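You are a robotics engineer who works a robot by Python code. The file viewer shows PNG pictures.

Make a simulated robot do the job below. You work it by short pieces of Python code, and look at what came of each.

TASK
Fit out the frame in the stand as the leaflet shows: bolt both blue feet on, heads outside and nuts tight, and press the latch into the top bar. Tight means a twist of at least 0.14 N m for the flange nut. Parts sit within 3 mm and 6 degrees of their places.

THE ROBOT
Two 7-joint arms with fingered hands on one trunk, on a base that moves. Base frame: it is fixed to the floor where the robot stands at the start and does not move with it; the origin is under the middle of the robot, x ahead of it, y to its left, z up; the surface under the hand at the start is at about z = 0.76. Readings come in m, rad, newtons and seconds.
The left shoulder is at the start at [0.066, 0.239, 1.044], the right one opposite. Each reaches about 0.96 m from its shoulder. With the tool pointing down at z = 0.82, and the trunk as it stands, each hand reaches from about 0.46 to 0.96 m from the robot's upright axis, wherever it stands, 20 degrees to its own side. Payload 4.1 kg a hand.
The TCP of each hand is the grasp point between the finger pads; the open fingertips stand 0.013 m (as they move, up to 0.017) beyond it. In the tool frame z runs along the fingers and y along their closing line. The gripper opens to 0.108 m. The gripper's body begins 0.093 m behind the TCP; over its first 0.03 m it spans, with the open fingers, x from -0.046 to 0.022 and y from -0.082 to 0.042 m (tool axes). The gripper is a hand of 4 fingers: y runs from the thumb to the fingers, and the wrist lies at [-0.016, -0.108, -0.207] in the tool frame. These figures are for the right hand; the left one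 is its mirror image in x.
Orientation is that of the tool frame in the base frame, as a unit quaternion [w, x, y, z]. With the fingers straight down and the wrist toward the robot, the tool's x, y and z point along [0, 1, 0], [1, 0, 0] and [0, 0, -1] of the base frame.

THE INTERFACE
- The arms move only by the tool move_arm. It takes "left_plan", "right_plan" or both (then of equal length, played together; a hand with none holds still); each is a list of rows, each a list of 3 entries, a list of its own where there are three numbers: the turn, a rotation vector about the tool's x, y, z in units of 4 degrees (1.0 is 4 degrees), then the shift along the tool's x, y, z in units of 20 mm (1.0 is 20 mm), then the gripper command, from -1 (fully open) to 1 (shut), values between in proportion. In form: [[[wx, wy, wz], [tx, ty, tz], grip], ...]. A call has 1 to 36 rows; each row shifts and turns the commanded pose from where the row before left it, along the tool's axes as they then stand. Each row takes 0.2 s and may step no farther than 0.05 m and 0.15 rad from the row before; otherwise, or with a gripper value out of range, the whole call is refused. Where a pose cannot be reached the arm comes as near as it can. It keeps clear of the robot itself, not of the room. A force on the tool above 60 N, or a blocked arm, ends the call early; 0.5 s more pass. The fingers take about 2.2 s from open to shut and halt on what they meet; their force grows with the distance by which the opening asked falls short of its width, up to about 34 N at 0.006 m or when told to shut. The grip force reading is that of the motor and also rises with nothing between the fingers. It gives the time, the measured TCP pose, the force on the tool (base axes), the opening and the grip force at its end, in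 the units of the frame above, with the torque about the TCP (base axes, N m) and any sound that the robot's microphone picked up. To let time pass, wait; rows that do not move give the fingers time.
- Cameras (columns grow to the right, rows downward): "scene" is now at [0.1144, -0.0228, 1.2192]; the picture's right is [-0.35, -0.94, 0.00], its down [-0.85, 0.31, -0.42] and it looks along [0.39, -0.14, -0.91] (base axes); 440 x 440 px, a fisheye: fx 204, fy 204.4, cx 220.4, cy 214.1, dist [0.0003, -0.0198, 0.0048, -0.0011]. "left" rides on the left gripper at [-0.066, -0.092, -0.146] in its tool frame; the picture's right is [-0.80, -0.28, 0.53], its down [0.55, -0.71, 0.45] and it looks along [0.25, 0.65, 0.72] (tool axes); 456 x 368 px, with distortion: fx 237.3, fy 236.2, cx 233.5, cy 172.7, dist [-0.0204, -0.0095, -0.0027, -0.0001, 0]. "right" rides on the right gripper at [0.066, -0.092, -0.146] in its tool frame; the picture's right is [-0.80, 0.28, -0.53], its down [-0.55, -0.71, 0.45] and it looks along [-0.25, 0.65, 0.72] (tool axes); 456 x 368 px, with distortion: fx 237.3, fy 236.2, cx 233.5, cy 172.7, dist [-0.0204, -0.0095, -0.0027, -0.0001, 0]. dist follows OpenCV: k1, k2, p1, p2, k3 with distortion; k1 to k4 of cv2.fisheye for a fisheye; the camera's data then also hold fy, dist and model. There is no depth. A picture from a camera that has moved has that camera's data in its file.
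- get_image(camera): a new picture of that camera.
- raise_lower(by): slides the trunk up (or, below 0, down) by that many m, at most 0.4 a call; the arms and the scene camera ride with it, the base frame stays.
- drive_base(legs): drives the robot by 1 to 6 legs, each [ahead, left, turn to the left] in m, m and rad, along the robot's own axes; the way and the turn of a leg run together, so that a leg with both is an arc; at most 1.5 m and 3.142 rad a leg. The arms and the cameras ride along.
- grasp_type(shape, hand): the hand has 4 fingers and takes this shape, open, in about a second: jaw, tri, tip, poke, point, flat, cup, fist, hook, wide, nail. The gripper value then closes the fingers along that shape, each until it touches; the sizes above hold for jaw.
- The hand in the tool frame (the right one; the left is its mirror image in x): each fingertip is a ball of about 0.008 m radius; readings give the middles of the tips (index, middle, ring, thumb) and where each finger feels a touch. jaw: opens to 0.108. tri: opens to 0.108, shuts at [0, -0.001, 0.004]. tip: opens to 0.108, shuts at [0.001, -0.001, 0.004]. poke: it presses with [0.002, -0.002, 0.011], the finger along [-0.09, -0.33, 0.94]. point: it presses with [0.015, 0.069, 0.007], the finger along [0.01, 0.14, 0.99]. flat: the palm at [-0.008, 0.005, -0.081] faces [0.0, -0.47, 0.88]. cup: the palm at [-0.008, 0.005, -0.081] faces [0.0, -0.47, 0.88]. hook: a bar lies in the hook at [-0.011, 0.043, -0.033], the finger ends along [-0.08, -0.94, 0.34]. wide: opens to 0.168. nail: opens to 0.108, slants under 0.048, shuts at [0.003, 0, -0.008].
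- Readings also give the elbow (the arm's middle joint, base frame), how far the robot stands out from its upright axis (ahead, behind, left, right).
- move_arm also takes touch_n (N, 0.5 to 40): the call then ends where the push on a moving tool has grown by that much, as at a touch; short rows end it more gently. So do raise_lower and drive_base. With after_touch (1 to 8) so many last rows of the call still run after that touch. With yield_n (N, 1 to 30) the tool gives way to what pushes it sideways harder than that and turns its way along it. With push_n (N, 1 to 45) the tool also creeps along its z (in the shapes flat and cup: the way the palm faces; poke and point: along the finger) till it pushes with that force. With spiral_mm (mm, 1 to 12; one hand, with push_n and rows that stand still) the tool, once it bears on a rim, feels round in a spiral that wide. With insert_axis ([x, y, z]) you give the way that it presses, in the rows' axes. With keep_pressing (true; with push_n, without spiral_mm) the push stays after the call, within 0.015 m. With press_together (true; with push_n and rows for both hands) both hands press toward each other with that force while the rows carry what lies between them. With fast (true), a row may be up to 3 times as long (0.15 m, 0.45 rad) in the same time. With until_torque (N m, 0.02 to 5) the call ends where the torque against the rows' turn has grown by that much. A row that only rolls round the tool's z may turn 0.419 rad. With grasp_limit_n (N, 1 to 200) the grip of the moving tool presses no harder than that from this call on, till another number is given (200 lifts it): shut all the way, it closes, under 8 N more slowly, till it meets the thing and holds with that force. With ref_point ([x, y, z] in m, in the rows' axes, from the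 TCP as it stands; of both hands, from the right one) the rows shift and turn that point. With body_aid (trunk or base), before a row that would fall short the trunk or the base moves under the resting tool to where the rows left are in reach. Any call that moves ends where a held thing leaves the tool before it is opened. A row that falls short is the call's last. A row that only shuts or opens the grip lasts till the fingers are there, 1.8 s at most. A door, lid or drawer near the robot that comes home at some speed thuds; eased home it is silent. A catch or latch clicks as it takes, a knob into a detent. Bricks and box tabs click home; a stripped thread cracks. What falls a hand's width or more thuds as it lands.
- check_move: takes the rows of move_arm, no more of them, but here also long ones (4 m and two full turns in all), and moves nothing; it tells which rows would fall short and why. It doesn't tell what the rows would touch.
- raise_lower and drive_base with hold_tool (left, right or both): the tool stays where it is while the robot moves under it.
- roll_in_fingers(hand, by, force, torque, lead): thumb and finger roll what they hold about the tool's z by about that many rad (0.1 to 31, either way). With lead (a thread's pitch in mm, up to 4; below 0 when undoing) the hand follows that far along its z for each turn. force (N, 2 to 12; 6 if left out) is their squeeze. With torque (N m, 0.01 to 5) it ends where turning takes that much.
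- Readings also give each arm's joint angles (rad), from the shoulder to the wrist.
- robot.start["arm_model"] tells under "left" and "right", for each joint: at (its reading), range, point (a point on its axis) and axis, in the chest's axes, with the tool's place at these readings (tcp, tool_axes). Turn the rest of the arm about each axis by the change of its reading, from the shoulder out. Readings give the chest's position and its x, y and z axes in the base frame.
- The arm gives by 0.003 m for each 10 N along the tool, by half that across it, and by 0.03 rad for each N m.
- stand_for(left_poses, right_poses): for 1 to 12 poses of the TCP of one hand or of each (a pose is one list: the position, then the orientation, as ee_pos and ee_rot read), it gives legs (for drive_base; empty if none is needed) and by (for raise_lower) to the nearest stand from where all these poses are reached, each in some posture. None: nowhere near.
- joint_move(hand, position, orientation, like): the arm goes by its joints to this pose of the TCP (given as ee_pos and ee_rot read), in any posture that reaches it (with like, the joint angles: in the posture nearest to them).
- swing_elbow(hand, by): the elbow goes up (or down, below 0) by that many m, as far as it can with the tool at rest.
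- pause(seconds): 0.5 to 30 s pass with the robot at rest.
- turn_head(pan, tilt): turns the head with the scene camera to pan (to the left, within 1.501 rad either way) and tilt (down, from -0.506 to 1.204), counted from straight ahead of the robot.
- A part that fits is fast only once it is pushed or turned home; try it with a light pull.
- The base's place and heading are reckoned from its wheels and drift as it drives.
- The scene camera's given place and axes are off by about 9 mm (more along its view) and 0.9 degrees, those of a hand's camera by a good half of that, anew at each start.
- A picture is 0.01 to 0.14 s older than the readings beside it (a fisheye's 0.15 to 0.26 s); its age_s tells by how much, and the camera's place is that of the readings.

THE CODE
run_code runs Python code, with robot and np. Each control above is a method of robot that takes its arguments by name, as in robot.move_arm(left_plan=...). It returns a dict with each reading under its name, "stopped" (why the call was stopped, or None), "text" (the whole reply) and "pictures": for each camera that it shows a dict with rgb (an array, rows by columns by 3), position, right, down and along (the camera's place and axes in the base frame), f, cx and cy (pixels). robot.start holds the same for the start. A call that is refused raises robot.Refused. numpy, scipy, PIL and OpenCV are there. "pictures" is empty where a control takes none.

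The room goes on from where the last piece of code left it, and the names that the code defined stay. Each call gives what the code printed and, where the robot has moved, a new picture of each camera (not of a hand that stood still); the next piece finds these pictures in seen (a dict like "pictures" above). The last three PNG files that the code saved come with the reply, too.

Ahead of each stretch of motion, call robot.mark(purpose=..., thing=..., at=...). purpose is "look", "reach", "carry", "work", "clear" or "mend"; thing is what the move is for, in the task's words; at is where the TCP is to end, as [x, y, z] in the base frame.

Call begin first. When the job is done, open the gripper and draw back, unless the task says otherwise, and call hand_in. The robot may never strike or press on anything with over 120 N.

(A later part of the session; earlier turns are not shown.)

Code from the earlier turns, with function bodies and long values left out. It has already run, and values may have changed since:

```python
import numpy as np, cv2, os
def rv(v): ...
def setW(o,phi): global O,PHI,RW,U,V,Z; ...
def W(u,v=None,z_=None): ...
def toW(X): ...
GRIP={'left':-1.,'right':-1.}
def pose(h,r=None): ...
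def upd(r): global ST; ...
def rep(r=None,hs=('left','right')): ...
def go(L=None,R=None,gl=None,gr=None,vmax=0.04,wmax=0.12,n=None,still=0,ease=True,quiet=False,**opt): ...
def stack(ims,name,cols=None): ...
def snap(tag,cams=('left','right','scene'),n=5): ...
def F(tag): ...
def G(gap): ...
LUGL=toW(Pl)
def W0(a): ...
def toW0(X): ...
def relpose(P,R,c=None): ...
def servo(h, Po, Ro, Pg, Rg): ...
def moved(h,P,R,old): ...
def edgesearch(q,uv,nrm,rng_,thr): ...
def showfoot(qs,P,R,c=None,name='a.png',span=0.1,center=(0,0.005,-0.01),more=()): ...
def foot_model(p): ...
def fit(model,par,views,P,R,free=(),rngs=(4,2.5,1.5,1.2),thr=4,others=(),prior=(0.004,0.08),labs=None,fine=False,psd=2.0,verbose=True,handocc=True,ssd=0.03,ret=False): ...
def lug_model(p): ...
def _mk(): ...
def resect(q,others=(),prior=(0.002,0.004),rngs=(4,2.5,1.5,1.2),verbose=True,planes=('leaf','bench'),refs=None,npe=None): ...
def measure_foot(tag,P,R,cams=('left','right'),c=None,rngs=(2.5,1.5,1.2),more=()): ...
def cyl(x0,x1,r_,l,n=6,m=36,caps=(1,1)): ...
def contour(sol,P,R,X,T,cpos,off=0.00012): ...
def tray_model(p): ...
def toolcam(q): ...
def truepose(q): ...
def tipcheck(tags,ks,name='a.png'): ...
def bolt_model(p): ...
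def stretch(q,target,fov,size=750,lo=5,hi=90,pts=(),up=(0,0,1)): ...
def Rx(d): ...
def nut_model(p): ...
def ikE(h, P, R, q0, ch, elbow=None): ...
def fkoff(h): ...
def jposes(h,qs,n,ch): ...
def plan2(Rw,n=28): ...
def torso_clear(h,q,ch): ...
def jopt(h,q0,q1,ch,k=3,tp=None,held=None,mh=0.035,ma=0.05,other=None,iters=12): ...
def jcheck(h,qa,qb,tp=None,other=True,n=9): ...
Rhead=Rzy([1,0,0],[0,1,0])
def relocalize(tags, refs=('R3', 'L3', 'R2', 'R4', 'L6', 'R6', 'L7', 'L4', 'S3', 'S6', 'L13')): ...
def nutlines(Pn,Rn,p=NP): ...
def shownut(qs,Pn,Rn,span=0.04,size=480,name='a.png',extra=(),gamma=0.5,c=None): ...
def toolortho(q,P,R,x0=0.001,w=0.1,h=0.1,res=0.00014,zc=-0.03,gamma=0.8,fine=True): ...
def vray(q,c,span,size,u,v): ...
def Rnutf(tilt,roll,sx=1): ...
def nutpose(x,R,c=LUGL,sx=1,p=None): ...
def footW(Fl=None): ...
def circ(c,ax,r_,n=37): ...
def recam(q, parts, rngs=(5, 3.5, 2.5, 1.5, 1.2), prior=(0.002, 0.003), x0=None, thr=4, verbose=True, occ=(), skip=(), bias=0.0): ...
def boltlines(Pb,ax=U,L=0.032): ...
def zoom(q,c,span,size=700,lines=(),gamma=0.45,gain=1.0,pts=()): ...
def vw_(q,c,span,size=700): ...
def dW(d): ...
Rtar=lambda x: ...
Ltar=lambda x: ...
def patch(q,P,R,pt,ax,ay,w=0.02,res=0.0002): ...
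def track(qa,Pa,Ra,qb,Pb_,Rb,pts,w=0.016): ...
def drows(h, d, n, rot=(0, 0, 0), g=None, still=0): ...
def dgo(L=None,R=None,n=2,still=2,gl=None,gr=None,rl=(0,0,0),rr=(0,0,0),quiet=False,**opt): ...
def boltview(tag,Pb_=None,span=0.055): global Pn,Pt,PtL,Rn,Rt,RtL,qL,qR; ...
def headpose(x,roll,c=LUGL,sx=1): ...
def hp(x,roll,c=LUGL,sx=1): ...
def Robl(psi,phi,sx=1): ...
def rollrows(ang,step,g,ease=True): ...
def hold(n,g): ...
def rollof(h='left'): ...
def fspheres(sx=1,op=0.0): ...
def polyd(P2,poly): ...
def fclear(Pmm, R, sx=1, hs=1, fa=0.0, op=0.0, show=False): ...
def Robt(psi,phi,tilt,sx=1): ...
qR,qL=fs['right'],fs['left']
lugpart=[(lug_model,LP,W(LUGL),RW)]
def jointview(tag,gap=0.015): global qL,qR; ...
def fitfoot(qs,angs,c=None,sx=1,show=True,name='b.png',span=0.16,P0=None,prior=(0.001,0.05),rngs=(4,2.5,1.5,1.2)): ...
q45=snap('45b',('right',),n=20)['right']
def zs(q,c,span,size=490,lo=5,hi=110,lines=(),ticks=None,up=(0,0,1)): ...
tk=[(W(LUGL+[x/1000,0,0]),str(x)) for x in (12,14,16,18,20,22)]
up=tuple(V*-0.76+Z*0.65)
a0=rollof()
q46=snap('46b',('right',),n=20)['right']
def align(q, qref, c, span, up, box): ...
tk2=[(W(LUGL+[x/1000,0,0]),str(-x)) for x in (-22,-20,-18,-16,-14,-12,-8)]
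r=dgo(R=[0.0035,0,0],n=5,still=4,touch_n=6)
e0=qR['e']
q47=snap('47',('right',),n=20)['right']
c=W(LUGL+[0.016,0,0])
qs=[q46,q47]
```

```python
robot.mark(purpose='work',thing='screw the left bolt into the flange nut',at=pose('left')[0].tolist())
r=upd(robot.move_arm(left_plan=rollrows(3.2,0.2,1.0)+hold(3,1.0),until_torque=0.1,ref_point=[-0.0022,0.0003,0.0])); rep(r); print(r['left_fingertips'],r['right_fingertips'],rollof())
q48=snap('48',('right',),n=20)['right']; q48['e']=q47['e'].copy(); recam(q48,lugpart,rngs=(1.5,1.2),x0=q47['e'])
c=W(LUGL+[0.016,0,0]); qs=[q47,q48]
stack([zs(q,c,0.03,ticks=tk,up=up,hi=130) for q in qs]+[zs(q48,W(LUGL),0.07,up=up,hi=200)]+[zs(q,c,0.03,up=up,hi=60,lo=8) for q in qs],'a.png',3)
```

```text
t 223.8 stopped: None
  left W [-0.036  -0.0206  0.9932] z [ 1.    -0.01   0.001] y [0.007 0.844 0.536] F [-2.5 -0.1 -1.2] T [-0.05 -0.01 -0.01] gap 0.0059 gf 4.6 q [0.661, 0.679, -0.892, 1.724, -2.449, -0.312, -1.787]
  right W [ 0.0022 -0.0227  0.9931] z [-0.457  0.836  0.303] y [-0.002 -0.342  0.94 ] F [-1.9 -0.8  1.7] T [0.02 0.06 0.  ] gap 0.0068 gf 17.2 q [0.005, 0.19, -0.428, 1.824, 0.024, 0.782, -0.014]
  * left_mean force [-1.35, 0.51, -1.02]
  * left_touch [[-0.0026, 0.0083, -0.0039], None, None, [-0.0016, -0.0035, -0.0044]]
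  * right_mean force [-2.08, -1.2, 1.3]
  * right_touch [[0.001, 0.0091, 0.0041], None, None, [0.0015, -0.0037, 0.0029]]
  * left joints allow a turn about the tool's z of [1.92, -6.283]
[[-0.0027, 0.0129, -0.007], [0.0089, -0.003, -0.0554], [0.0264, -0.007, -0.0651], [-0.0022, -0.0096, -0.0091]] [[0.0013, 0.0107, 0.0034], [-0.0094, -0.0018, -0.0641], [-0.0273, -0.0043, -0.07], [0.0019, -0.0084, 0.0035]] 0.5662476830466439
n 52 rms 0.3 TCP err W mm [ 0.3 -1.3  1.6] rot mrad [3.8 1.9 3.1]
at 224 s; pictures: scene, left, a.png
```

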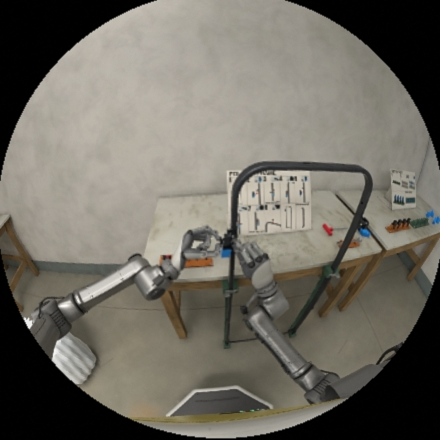

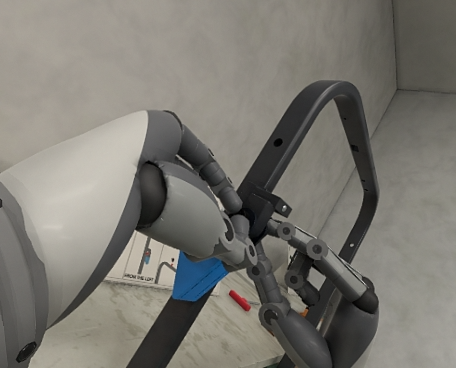

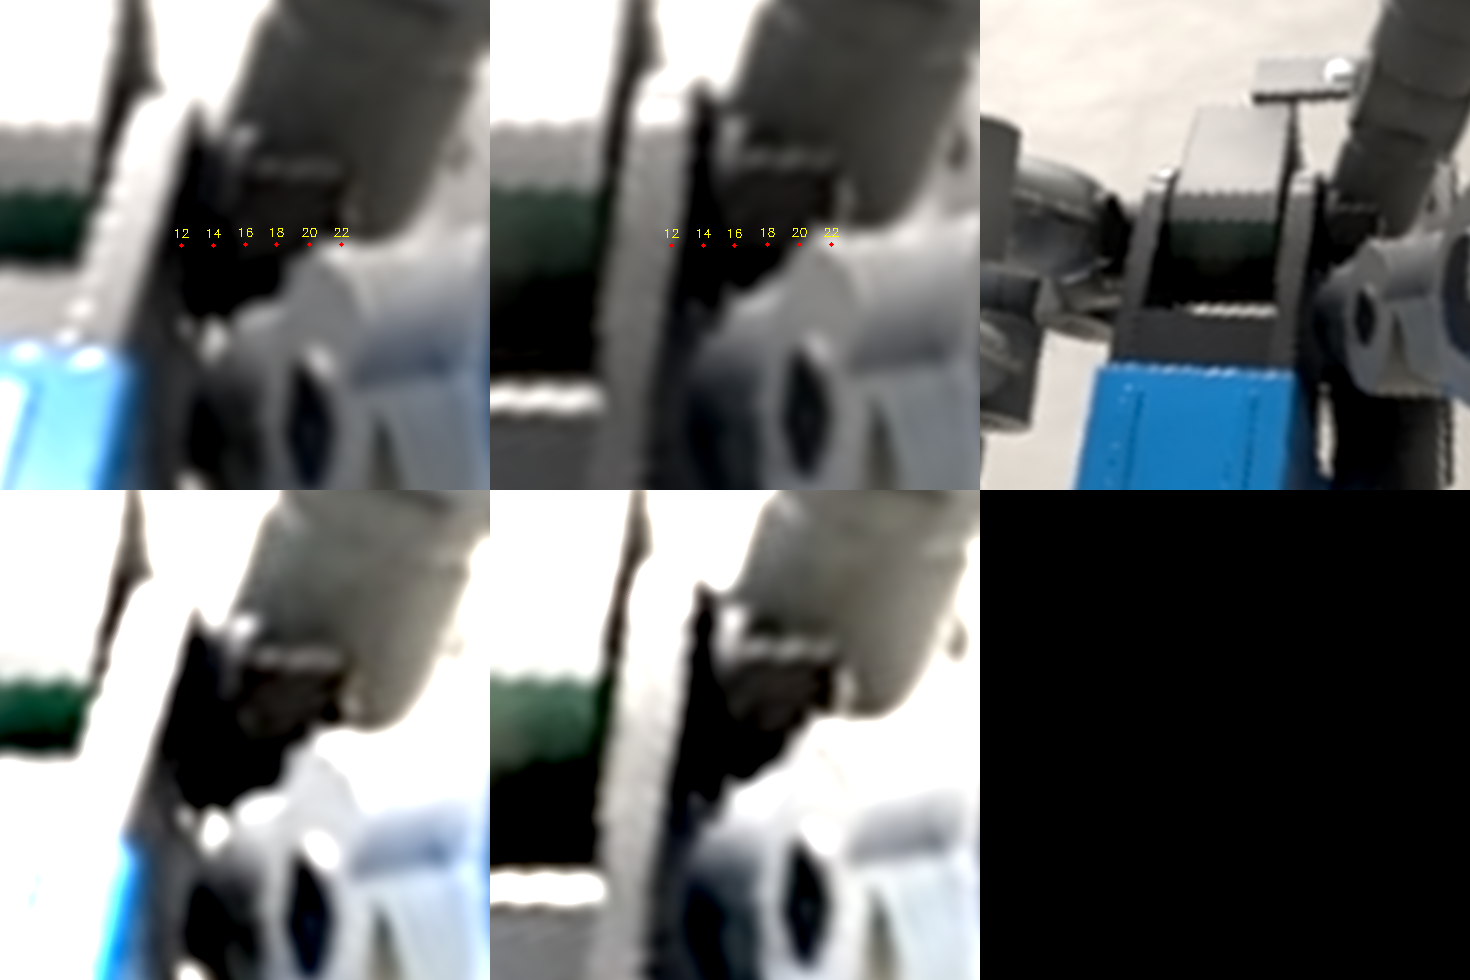

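```python
g=G(0.022); refL=[-0.0022,0.0003,0.0]
r=dgo(L=[-0.004,0,0],R=[-0.0033,0,0],n=2,still=0,gl=g,quiet=True) if False else None
kw=dict(left_plan=hold(2,g)+drows('left',[-0.004,0,0],1,g=g),right_plan=drows('right',[-0.0033,0.0003,0.0004],3))
r=upd(robot.move_arm(**kw)); GRIP['left']=g
r=upd(robot.move_arm(left_plan=rollrows(-7.7,0.39,g)+drows('left',[0.004,0,0],1,g=g)[:0]+[[[0,0,0],[0,0,0.004/0.02],g]]+hold(1,g),ref_point=refL)); rep(r); print(rollof())
jointview('49',0.0134); PtL,RtL=truepose(qL); print('left pinch',((toW(PtL+RtL@refL)-LUGL)*1000).round(2))
```

```text
t 230.9 stopped: None
  left W [-0.0353 -0.025   0.9948] z [ 1.    -0.01  -0.003] y [ 0.005  0.661 -0.751] F [-3.  -0.4  0.2] T [-0.03  0.01  0.02] gap 0.0231 gf 0.0 q [0.745, 0.726, -0.956, 2.218, 0.712, -0.768, 2.7]
  right W [ 0.0015 -0.0238  0.9917] z [-0.456  0.836  0.305] y [-0.003 -0.345  0.939] F [1.2 0.1 2.7] T [0.04 0.01 0.  ] gap 0.0089 gf 18.6 q [0.003, 0.187, -0.431, 1.826, 0.021, 0.78, -0.017]
  * left_touch [[-0.0053, 0.0164, 0.001], None, None, None]
  * right_touch [[0.0015, 0.008, 0.0035], None, None, [0.0008, -0.0068, 0.0044]]
  * left joints allow a turn about the tool's z of [6.283, -2.094]
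-0.8490906813268905
L49 pts 330 edges 139 rms 0.14 0.29 TCP err W mm [ 0.7 -1.3 -2.8] rot mrad [ 0.2  2.7 -1.3]
n 84 rms 0.26 TCP err W mm [-1.1 -2.8  0.3] rot mrad [ 0.8  3.7 -3. ]
left pinch [-12.73  -1.84  -1.65]
at 231 s; pictures: scene, left, a.png
```

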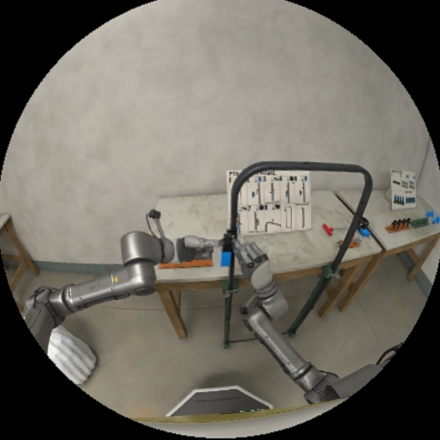

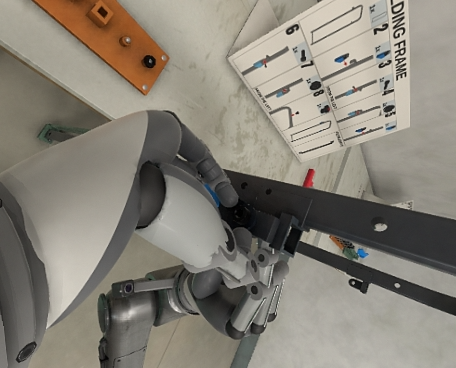

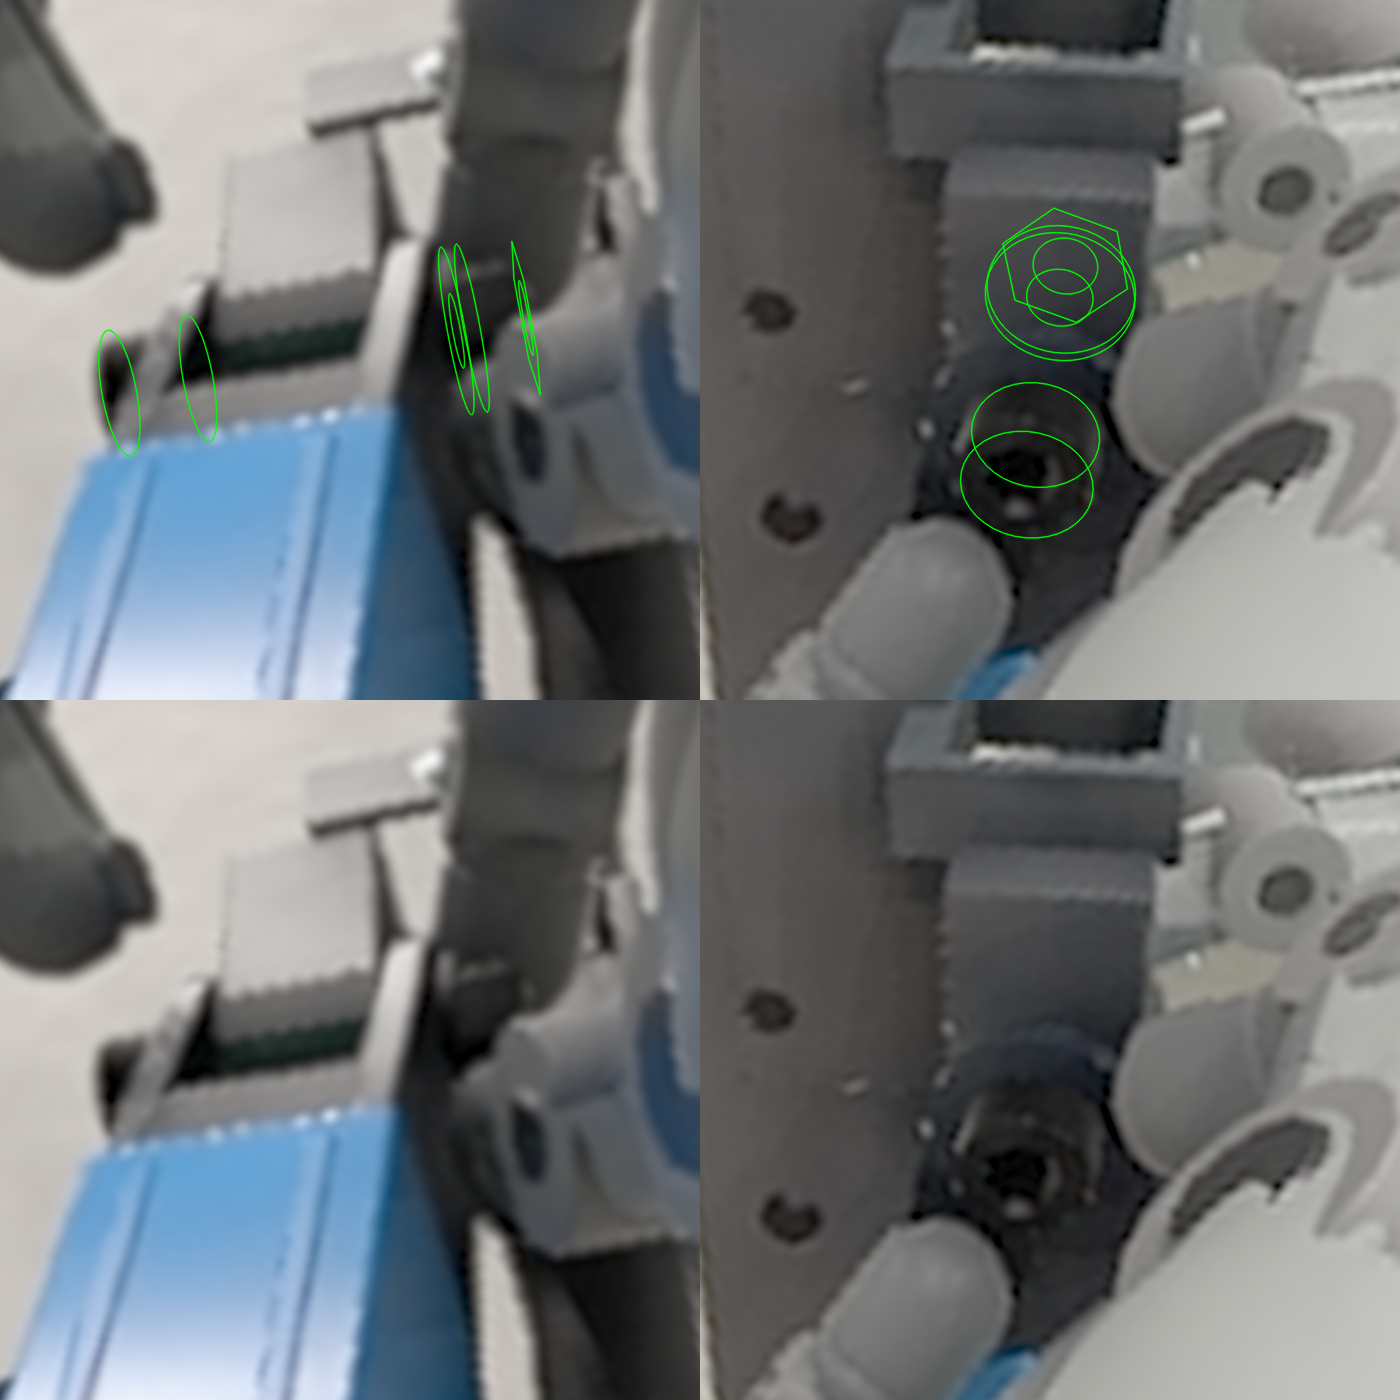

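```python
r=upd(robot.move_arm(left_plan=drows('left',[-0.0009,0.0008,0.0008],1,g=g)+hold(3,1.0),right_plan=drows('right',[0.0007,0,0.0005],1)+hold(3,1.0),grasp_limit_n=20)); GRIP['left']=1.0; rep(r)
r=upd(robot.move_arm(left_plan=rollrows(7.6,0.23,1.0)+hold(1,1.0),until_torque=0.1,ref_point=refL)); rep(r); print(r['left_fingertips'],r['right_fingertips'],rollof())
jointview('50',0.0122)
Pf2,Rf2=fitfoot([qL,qR],(-7,-2,4,10,16,20))
```

```text
t 233.0 stopped: None
  left W [-0.0357 -0.0246  0.9947] z [ 1.    -0.014 -0.001] y [ 0.009  0.661 -0.75 ] F [-1.3  0.7  0.5] T [ 0.02 -0.01 -0.03] gap 0.0062 gf 8.9 q [0.749, 0.73, -0.953, 2.22, 0.717, -0.766, 2.697]
  right W [ 0.0018 -0.0238  0.9934] z [-0.457  0.836  0.303] y [-0.002 -0.342  0.94 ] F [ 1.1 -0.7  0.7] T [-0.02  0.03 -0.01] gap 0.0082 gf 20.1 q [0.003, 0.188, -0.429, 1.827, 0.023, 0.778, -0.016]
  * left_mean force [-1.23, 0.41, 0.11]
  * left_touch [[-0.0008, 0.0072, -0.0032], None, None, [-0.0024, -0.005, -0.004]]
  * right_mean force [1.06, -0.32, 1.14]
  * right_touch [[0.0013, 0.0079, 0.0043], None, None, [0.0008, -0.0051, 0.0041]]
  * left joints allow a turn about the tool's z of [6.283, -2.094]
  * right joints allow a turn about the tool's z of [0.873, -2.094]
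t 240.7 stopped: None
  left W [-0.038  -0.0214  0.9938] z [ 1.    -0.007 -0.   ] y [0.006 0.89  0.456] F [-6.4  1.8 -2. ] T [-0.02 -0.01  0.  ] gap 0.007 gf 19.8 q [0.635, 0.679, -0.855, 1.765, -2.442, -0.218, -1.733]
  right W [ 0.001  -0.0244  0.9915] z [-0.457  0.836  0.306] y [-0.001 -0.344  0.939] F [ 0.2 -1.3  1.6] T [0.04 0.05 0.  ] gap 0.0077 gf 20.2 q [0.005, 0.195, -0.436, 1.827, 0.037, 0.78, -0.028]
  * left_touch [[-0.0012, 0.0075, -0.0016], None, None, [-0.0002, -0.0054, -0.0017]]
  * right_touch [[0.001, 0.0085, 0.0033], None, None, [0.0014, -0.0059, 0.0028]]
  * left joints allow a turn about the tool's z of [2.094, -6.283]
[[-0.0034, 0.0112, -0.0082], [0.0092, -0.0033, -0.0632], [0.0267, -0.0042, -0.0708], [-0.0011, -0.0093, -0.0093]] [[0.0013, 0.0107, 0.0034], [-0.0094, -0.0018, -0.0641], [-0.0273, -0.0043, -0.07], [0.0008, -0.0101, 0.0026]] 0.47381596092326794
L50 pts 50 edges 86 rms 0.13 0.23 TCP err W mm [ 0.1 -0.2  0.2] rot mrad [-1.5  0.6  0.1]
n 83 rms 0.26 TCP err W mm [-0.7 -1.7  0.8] rot mrad [-0.   2.1 -5.5]
-7 score 88.6 rel to lug mm [0.56 0.97 0.88] rot deg [-6.15 -0.78 -1.24]
-2 score 100.7 rel to lug mm [ 0.42  0.77 -1.34] rot deg [-0.5   0.13 -1.08]
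4 score 90.1 rel to lug mm [ 0.5   0.67 -0.16] rot deg [ 4.1   0.93 -1.72]
10 score 96.5 rel to lug mm [-0.07  1.19  0.58] rot deg [ 7.77 -0.84  1.42]
16 score 115.7 rel to lug mm [-0.19  0.45 -2.21] rot deg [16.74  0.38  1.24]
20 score 118.7 rel to lug mm [-0.79 -0.34 -1.69] rot deg [19.09 -1.63  3.59]
at 241 s; pictures: scene, left, a.png, b.png
```

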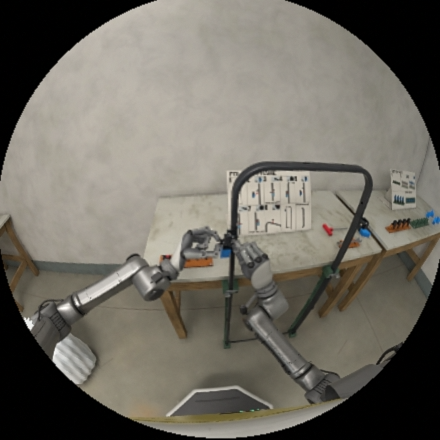

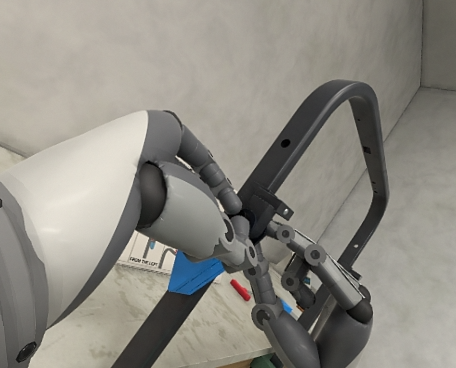

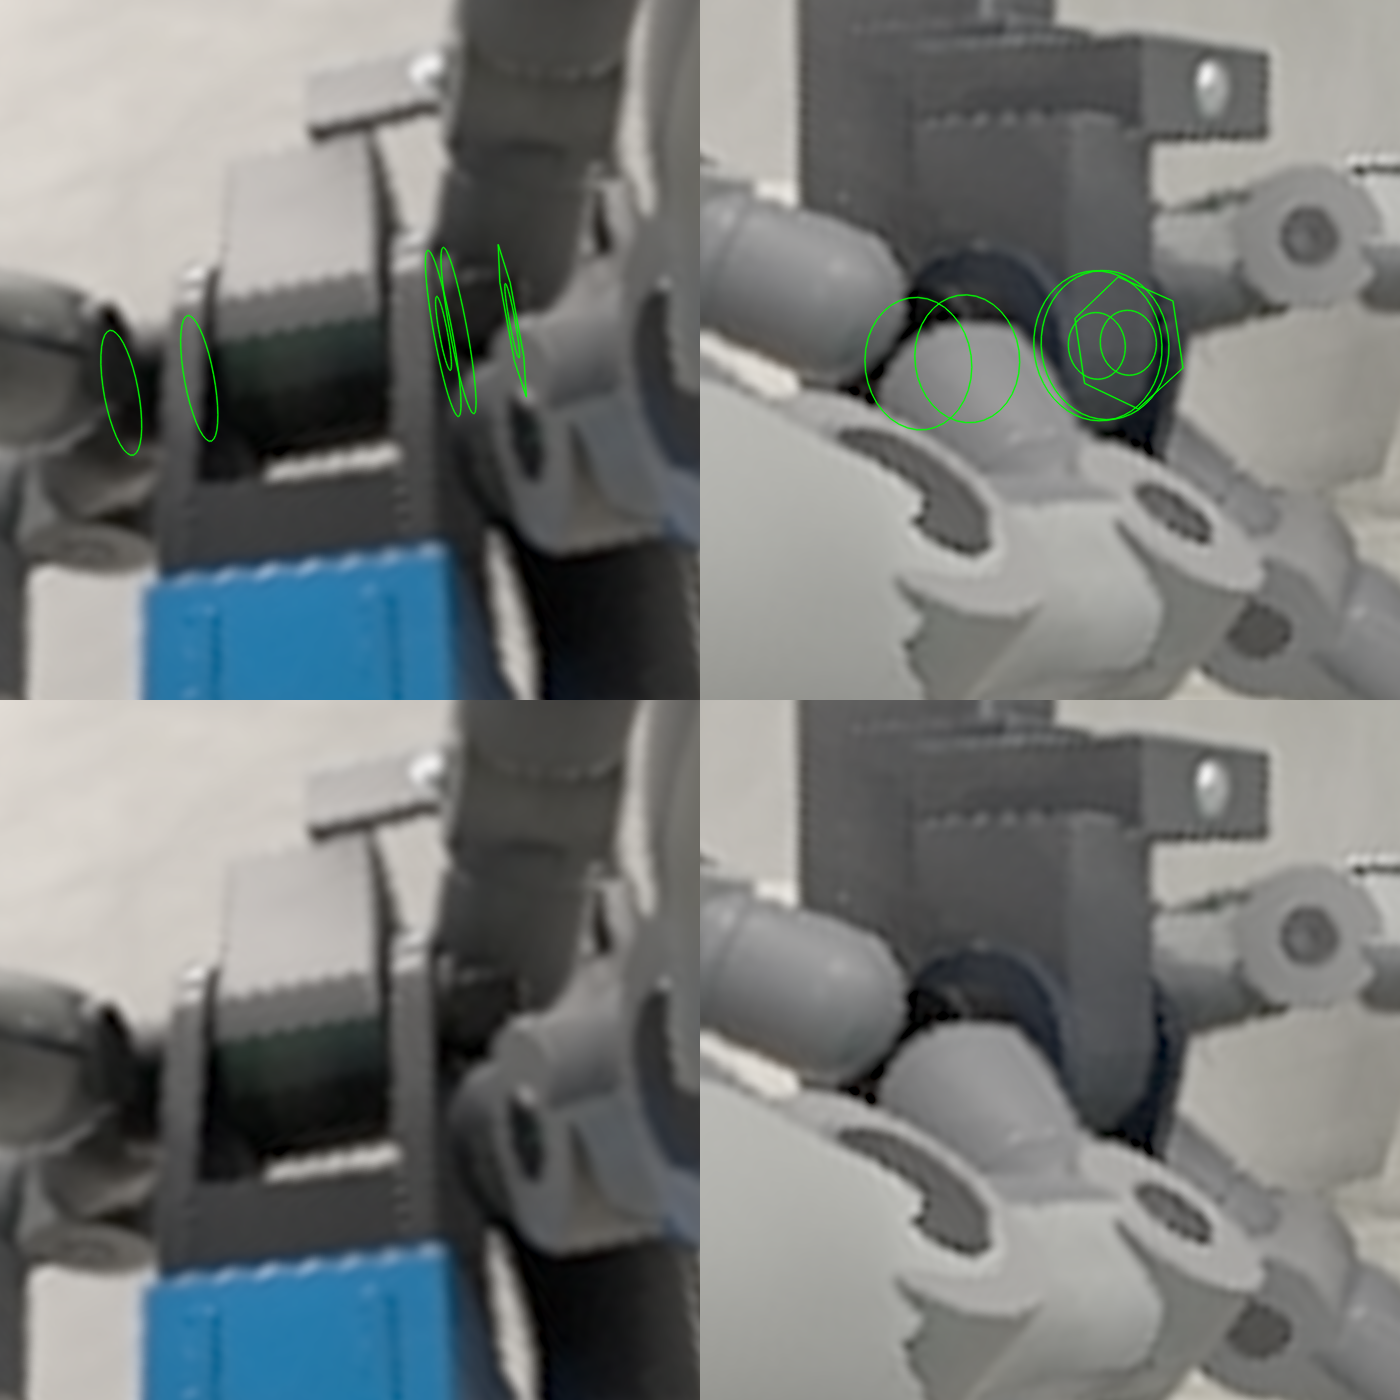

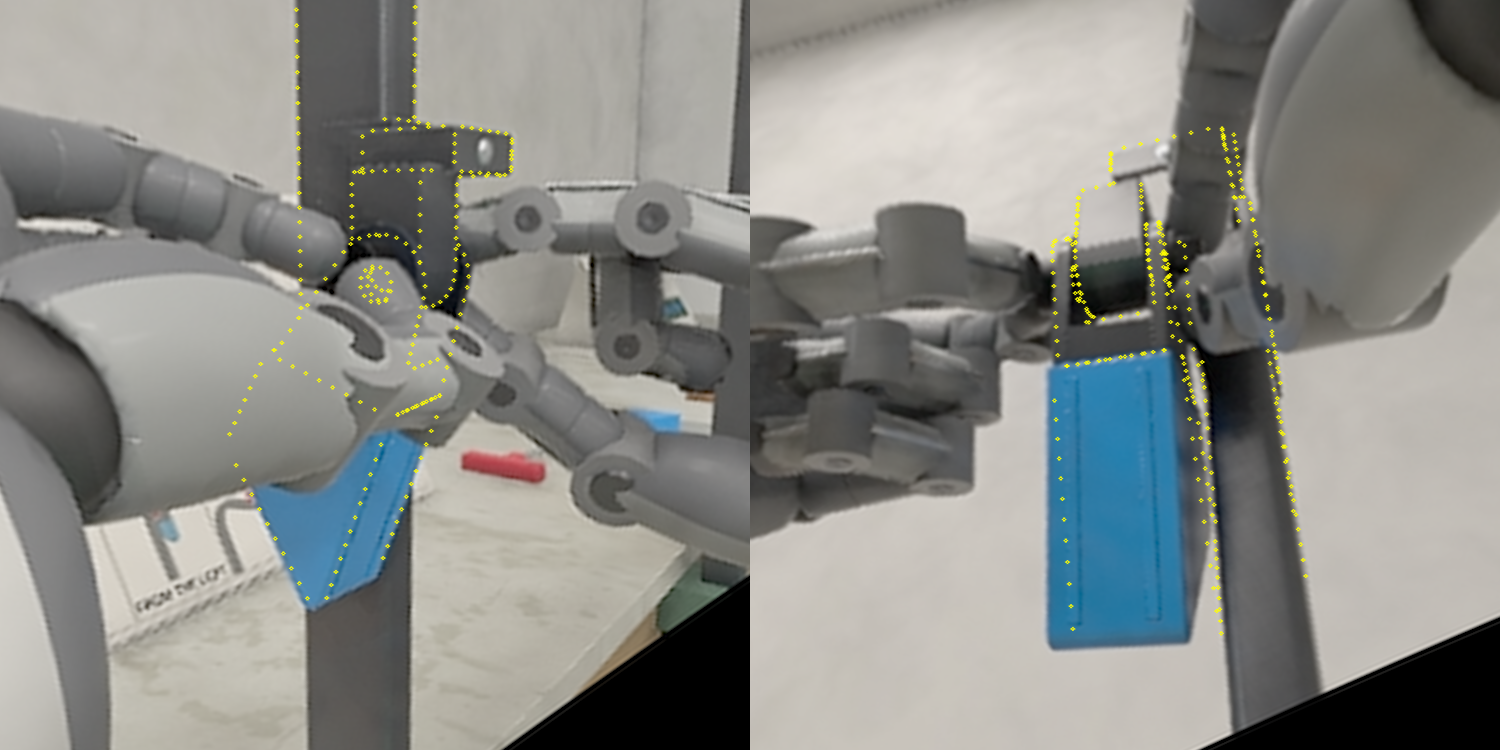

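```python
g=G(0.024)
rows=hold(2,g)+drows('left',[-0.003,0,0],1,g=g)+rollrows(-6.1,0.39,g)+hold(2,g)
r=upd(robot.move_arm(left_plan=rows,ref_point=refL)); GRIP['left']=g; rep(r); print(rollof(),r['right_fingertips'])
jointview('51',0.0122); PtL,RtL=truepose(qL); print('left pinch',((toW(PtL+RtL@refL)-LUGL)*1000).round(2))
Pf2,Rf2=fitfoot([qL,qR],(-7,-2,4,10,16,20))
```

```text
t 247.4 stopped: None
  left W [-0.0386 -0.022   0.9956] z [ 1.    -0.011  0.002] y [0.008 0.795 0.607] F [ 0.4 -0.3 -0.4] T [-0.01  0.    0.  ] gap 0.0245 gf 0.1 q [0.347, 0.349, -0.702, 1.747, -0.321, 0.288, 1.902]
  right W [ 0.0015 -0.0232  0.9922] z [-0.457  0.836  0.306] y [-0.001 -0.344  0.939] F [-0.7 -0.9  1.7] T [ 0.02 -0.    0.01] gap 0.0077 gf 20.1 q [0.007, 0.195, -0.436, 1.826, 0.037, 0.78, -0.028]
  * left_mean force [0.1, 0.23, -0.33]
  * right_mean force [-1.0, -0.74, 0.26]
  * right_touch [[0.0005, 0.008, 0.0039], None, None, [0.0015, -0.0056, 0.0027]]
  * left joints allow a turn about the tool's z of [6.283, -3.491]
0.6523787571035439 [[0.0013, 0.0107, 0.0034], [-0.0094, -0.0018, -0.0641], [-0.0273, -0.0043, -0.07], [0.0008, -0.0101, 0.0026]]
L51 pts 112 edges 73 rms 0.13 0.22 TCP err W mm [ 0.8  0.5 -0.8] rot mrad [-3.1  0.8  0.9]
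n 82 rms 0.27 TCP err W mm [-0.7 -2.7  0.7] rot mrad [-1.1  2.4 -7.1]
left pinch [-16.     0.01   1.82]
-7 score 75.4 rel to lug mm [ 1.03  0.19 -1.35] rot deg [-5.96  1.73 -1.96]
-2 score 100.1 rel to lug mm [ 0.76 -0.22 -1.07] rot deg [ 0.39 -0.44 -0.95]
4 score 107.7 rel to lug mm [-0.06  0.71  0.26] rot deg [1.91 0.01 0.33]
10 score 127.0 rel to lug mm [ 0.41  0.36 -2.76] rot deg [10.66  0.74 -0.83]
16 score 130.9 rel to lug mm [ 0.44 -0.3  -1.85] rot deg [13.66  1.43 -0.6 ]
20 score 111.7 rel to lug mm [-0.63 -0.73  0.01] rot deg [18.55 -1.47  3.38]
at 247 s; pictures: scene, left, a.png, b.png
```

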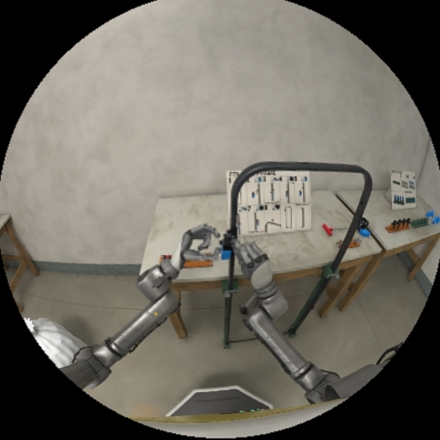

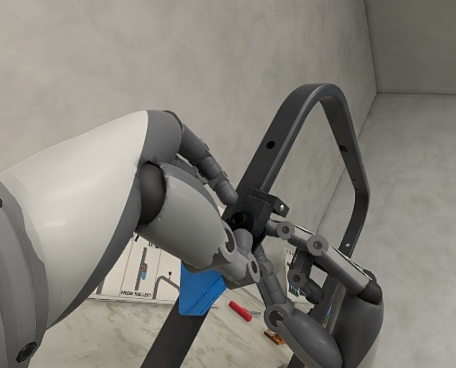

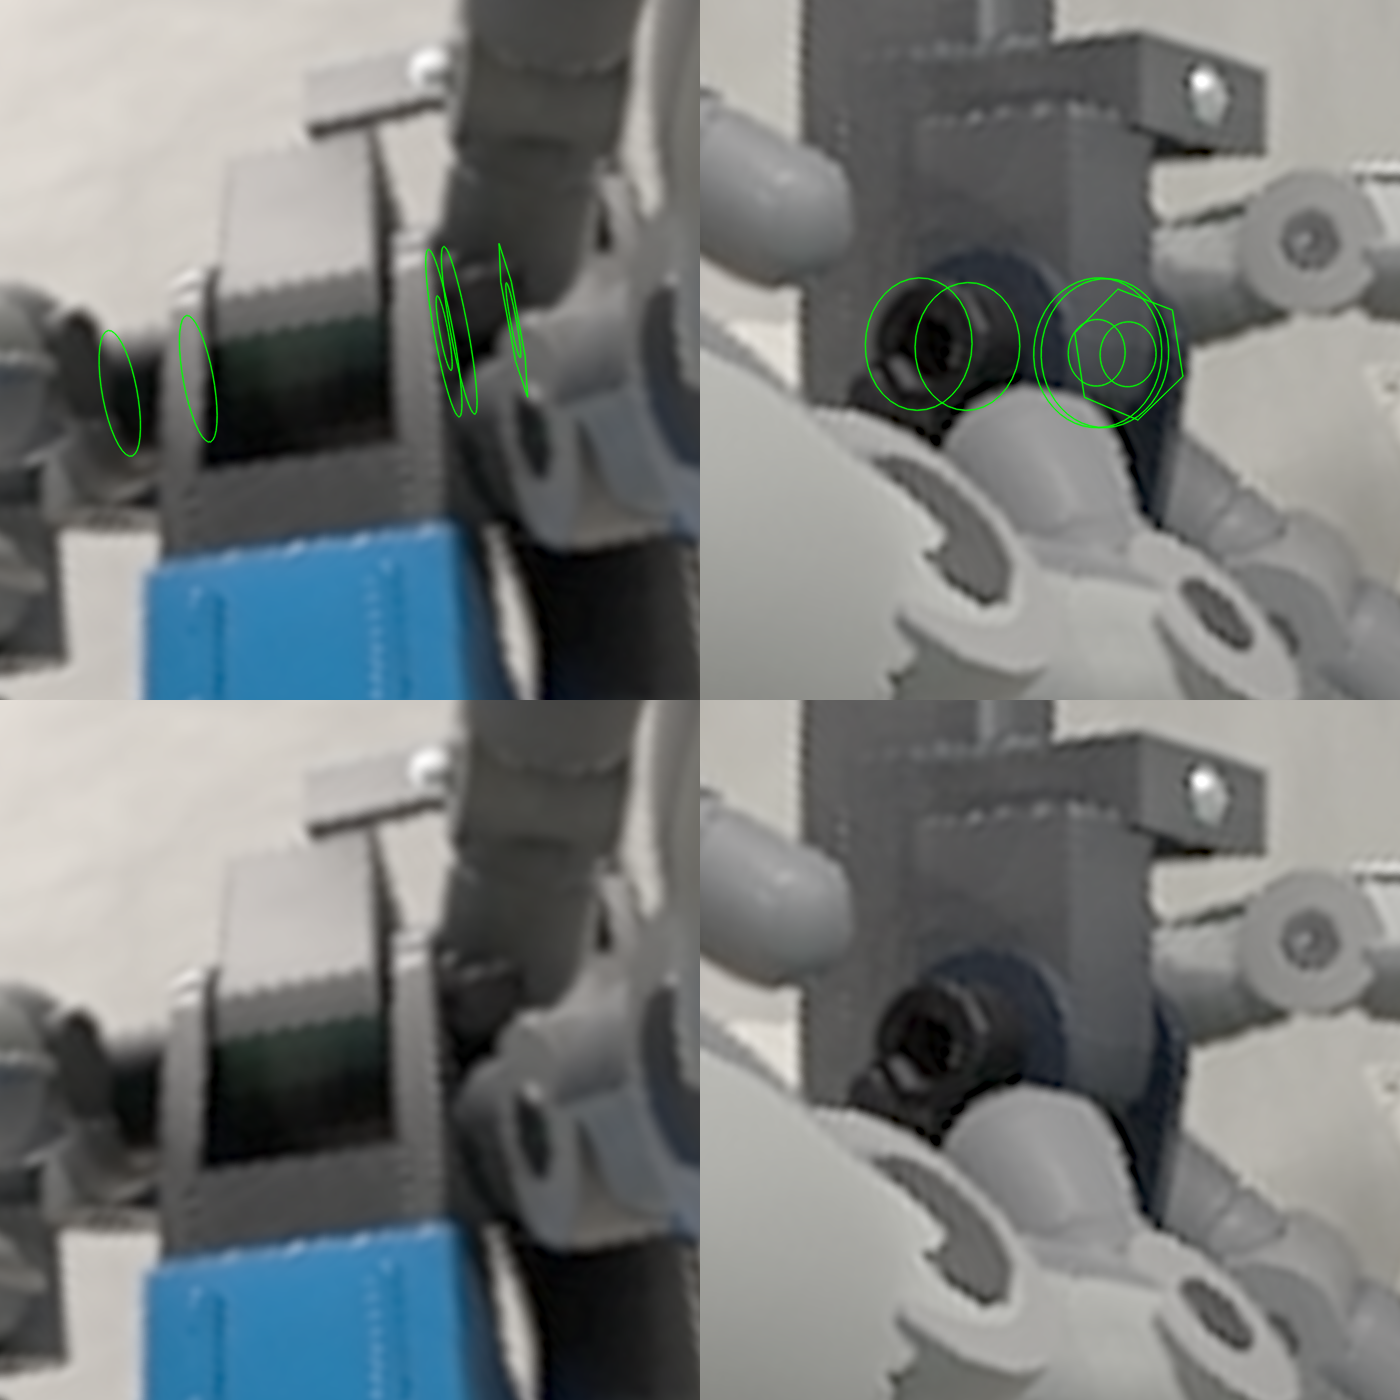

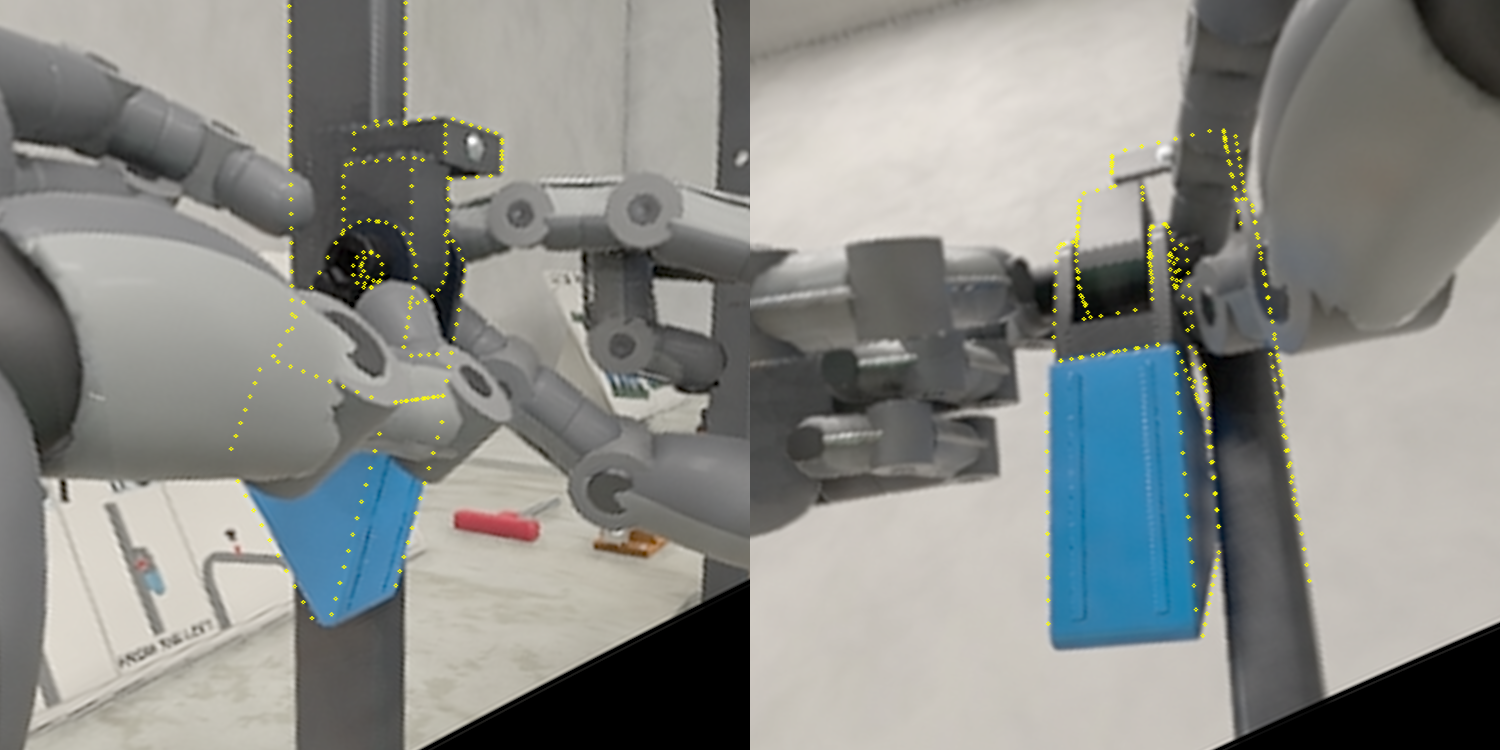

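```python
robot.mark(purpose='work',thing='set the left foot upright before the last twist',at=W(LUGL+[-0.0125,0.0013,0.0028]).tolist())
off=np.array([-0.0007,0.0013,0.0028])
def hq(x,roll,o=off): return W(LUGL+np.array([x,0,0])+o),Rhead@rv([0,0,roll])
r=go(L=[hq(-0.03,0.4),hq(-0.034,-0.45)],gl=-1,vmax=0.015,wmax=0.14,quiet=True)
r=upd(robot.grasp_type(shape='tip',hand='left')); GRIP['left']=-1; print(r['left_fingertips'])
r=go(L=[hq(-0.0135,-0.55)],vmax=0.008,quiet=True,touch_n=4); print(r['stopped'])
r=go(L=[hq(-0.0135,-0.97)],wmax=0.06,still=2,touch_n=6); rep(r,['right']); print(rollof())
jointview('52',0.0122)
Pf2,Rf2=fitfoot([qL,qR],(-7,-3,1,5))
```

```text
[[0.0006, 0.0609, 0.0031], [0.0106, -0.0039, -0.0505], [0.027, -0.0081, -0.0597], [0.0071, -0.0609, 0.0021]]
None
t 255.1 stopped: None
  left W [-0.0356 -0.0192  0.9968] z [ 1.    -0.004  0.001] y [ 0.004  0.569 -0.823] F [-0.7  0.8 -0.2] T [ 0.01 -0.02  0.02] gap 0.1072 gf 0.0 q [0.789, 0.737, -0.937, 2.206, 0.846, -0.801, 2.737]
  * left_mean force [0.33, -0.06, -0.08]
  * right_mean force [-0.66, -0.28, 0.77]
  * right_touch [[0.0007, 0.0078, 0.0042], None, None, [0.0019, -0.0053, 0.0031]]
  * left joints allow a turn about the tool's z of [6.283, -1.92]
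t 255.1 stopped: None
  right W [ 0.0014 -0.0232  0.9922] z [-0.457  0.836  0.306] y [-0.001 -0.344  0.939] F [-0.1 -0.9  0.7] T [-0.04  0.01  0.  ] gap 0.0077 gf 19.7 q [0.007, 0.195, -0.436, 1.831, 0.037, 0.777, -0.028]
  * left_mean force [0.33, -0.06, -0.08]
  * right_mean force [-0.66, -0.28, 0.77]
  * right_touch [[0.0007, 0.0078, 0.0042], None, None, [0.0019, -0.0053, 0.0031]]
  * left joints allow a turn about the tool's z of [6.283, -1.92]
-0.9661042650151461
L52 pts 380 edges 172 rms 0.12 0.22 TCP err W mm [-0.1 -1.  -1.4] rot mrad [-1.3  0.7 -2.1]
n 80 rms 0.27 TCP err W mm [-0.6 -3.7  0.2] rot mrad [-0.4  0.5 -4.9]
-7 score 159.4 rel to lug mm [0.6  1.08 2.33] rot deg [-6.68  0.57  0.99]
-3 score 166.4 rel to lug mm [ 0.5  -0.4  -1.82] rot deg [1.14 1.6  0.01]
1 score 169.1 rel to lug mm [ 0.49 -0.05 -0.88] rot deg [ 2.02  1.9  -0.11]
5 score 166.6 rel to lug mm [ 1.12 -0.38 -1.08] rot deg [ 2.85  2.22 -2.4 ]
at 255 s; pictures: scene, left, a.png, b.png
```

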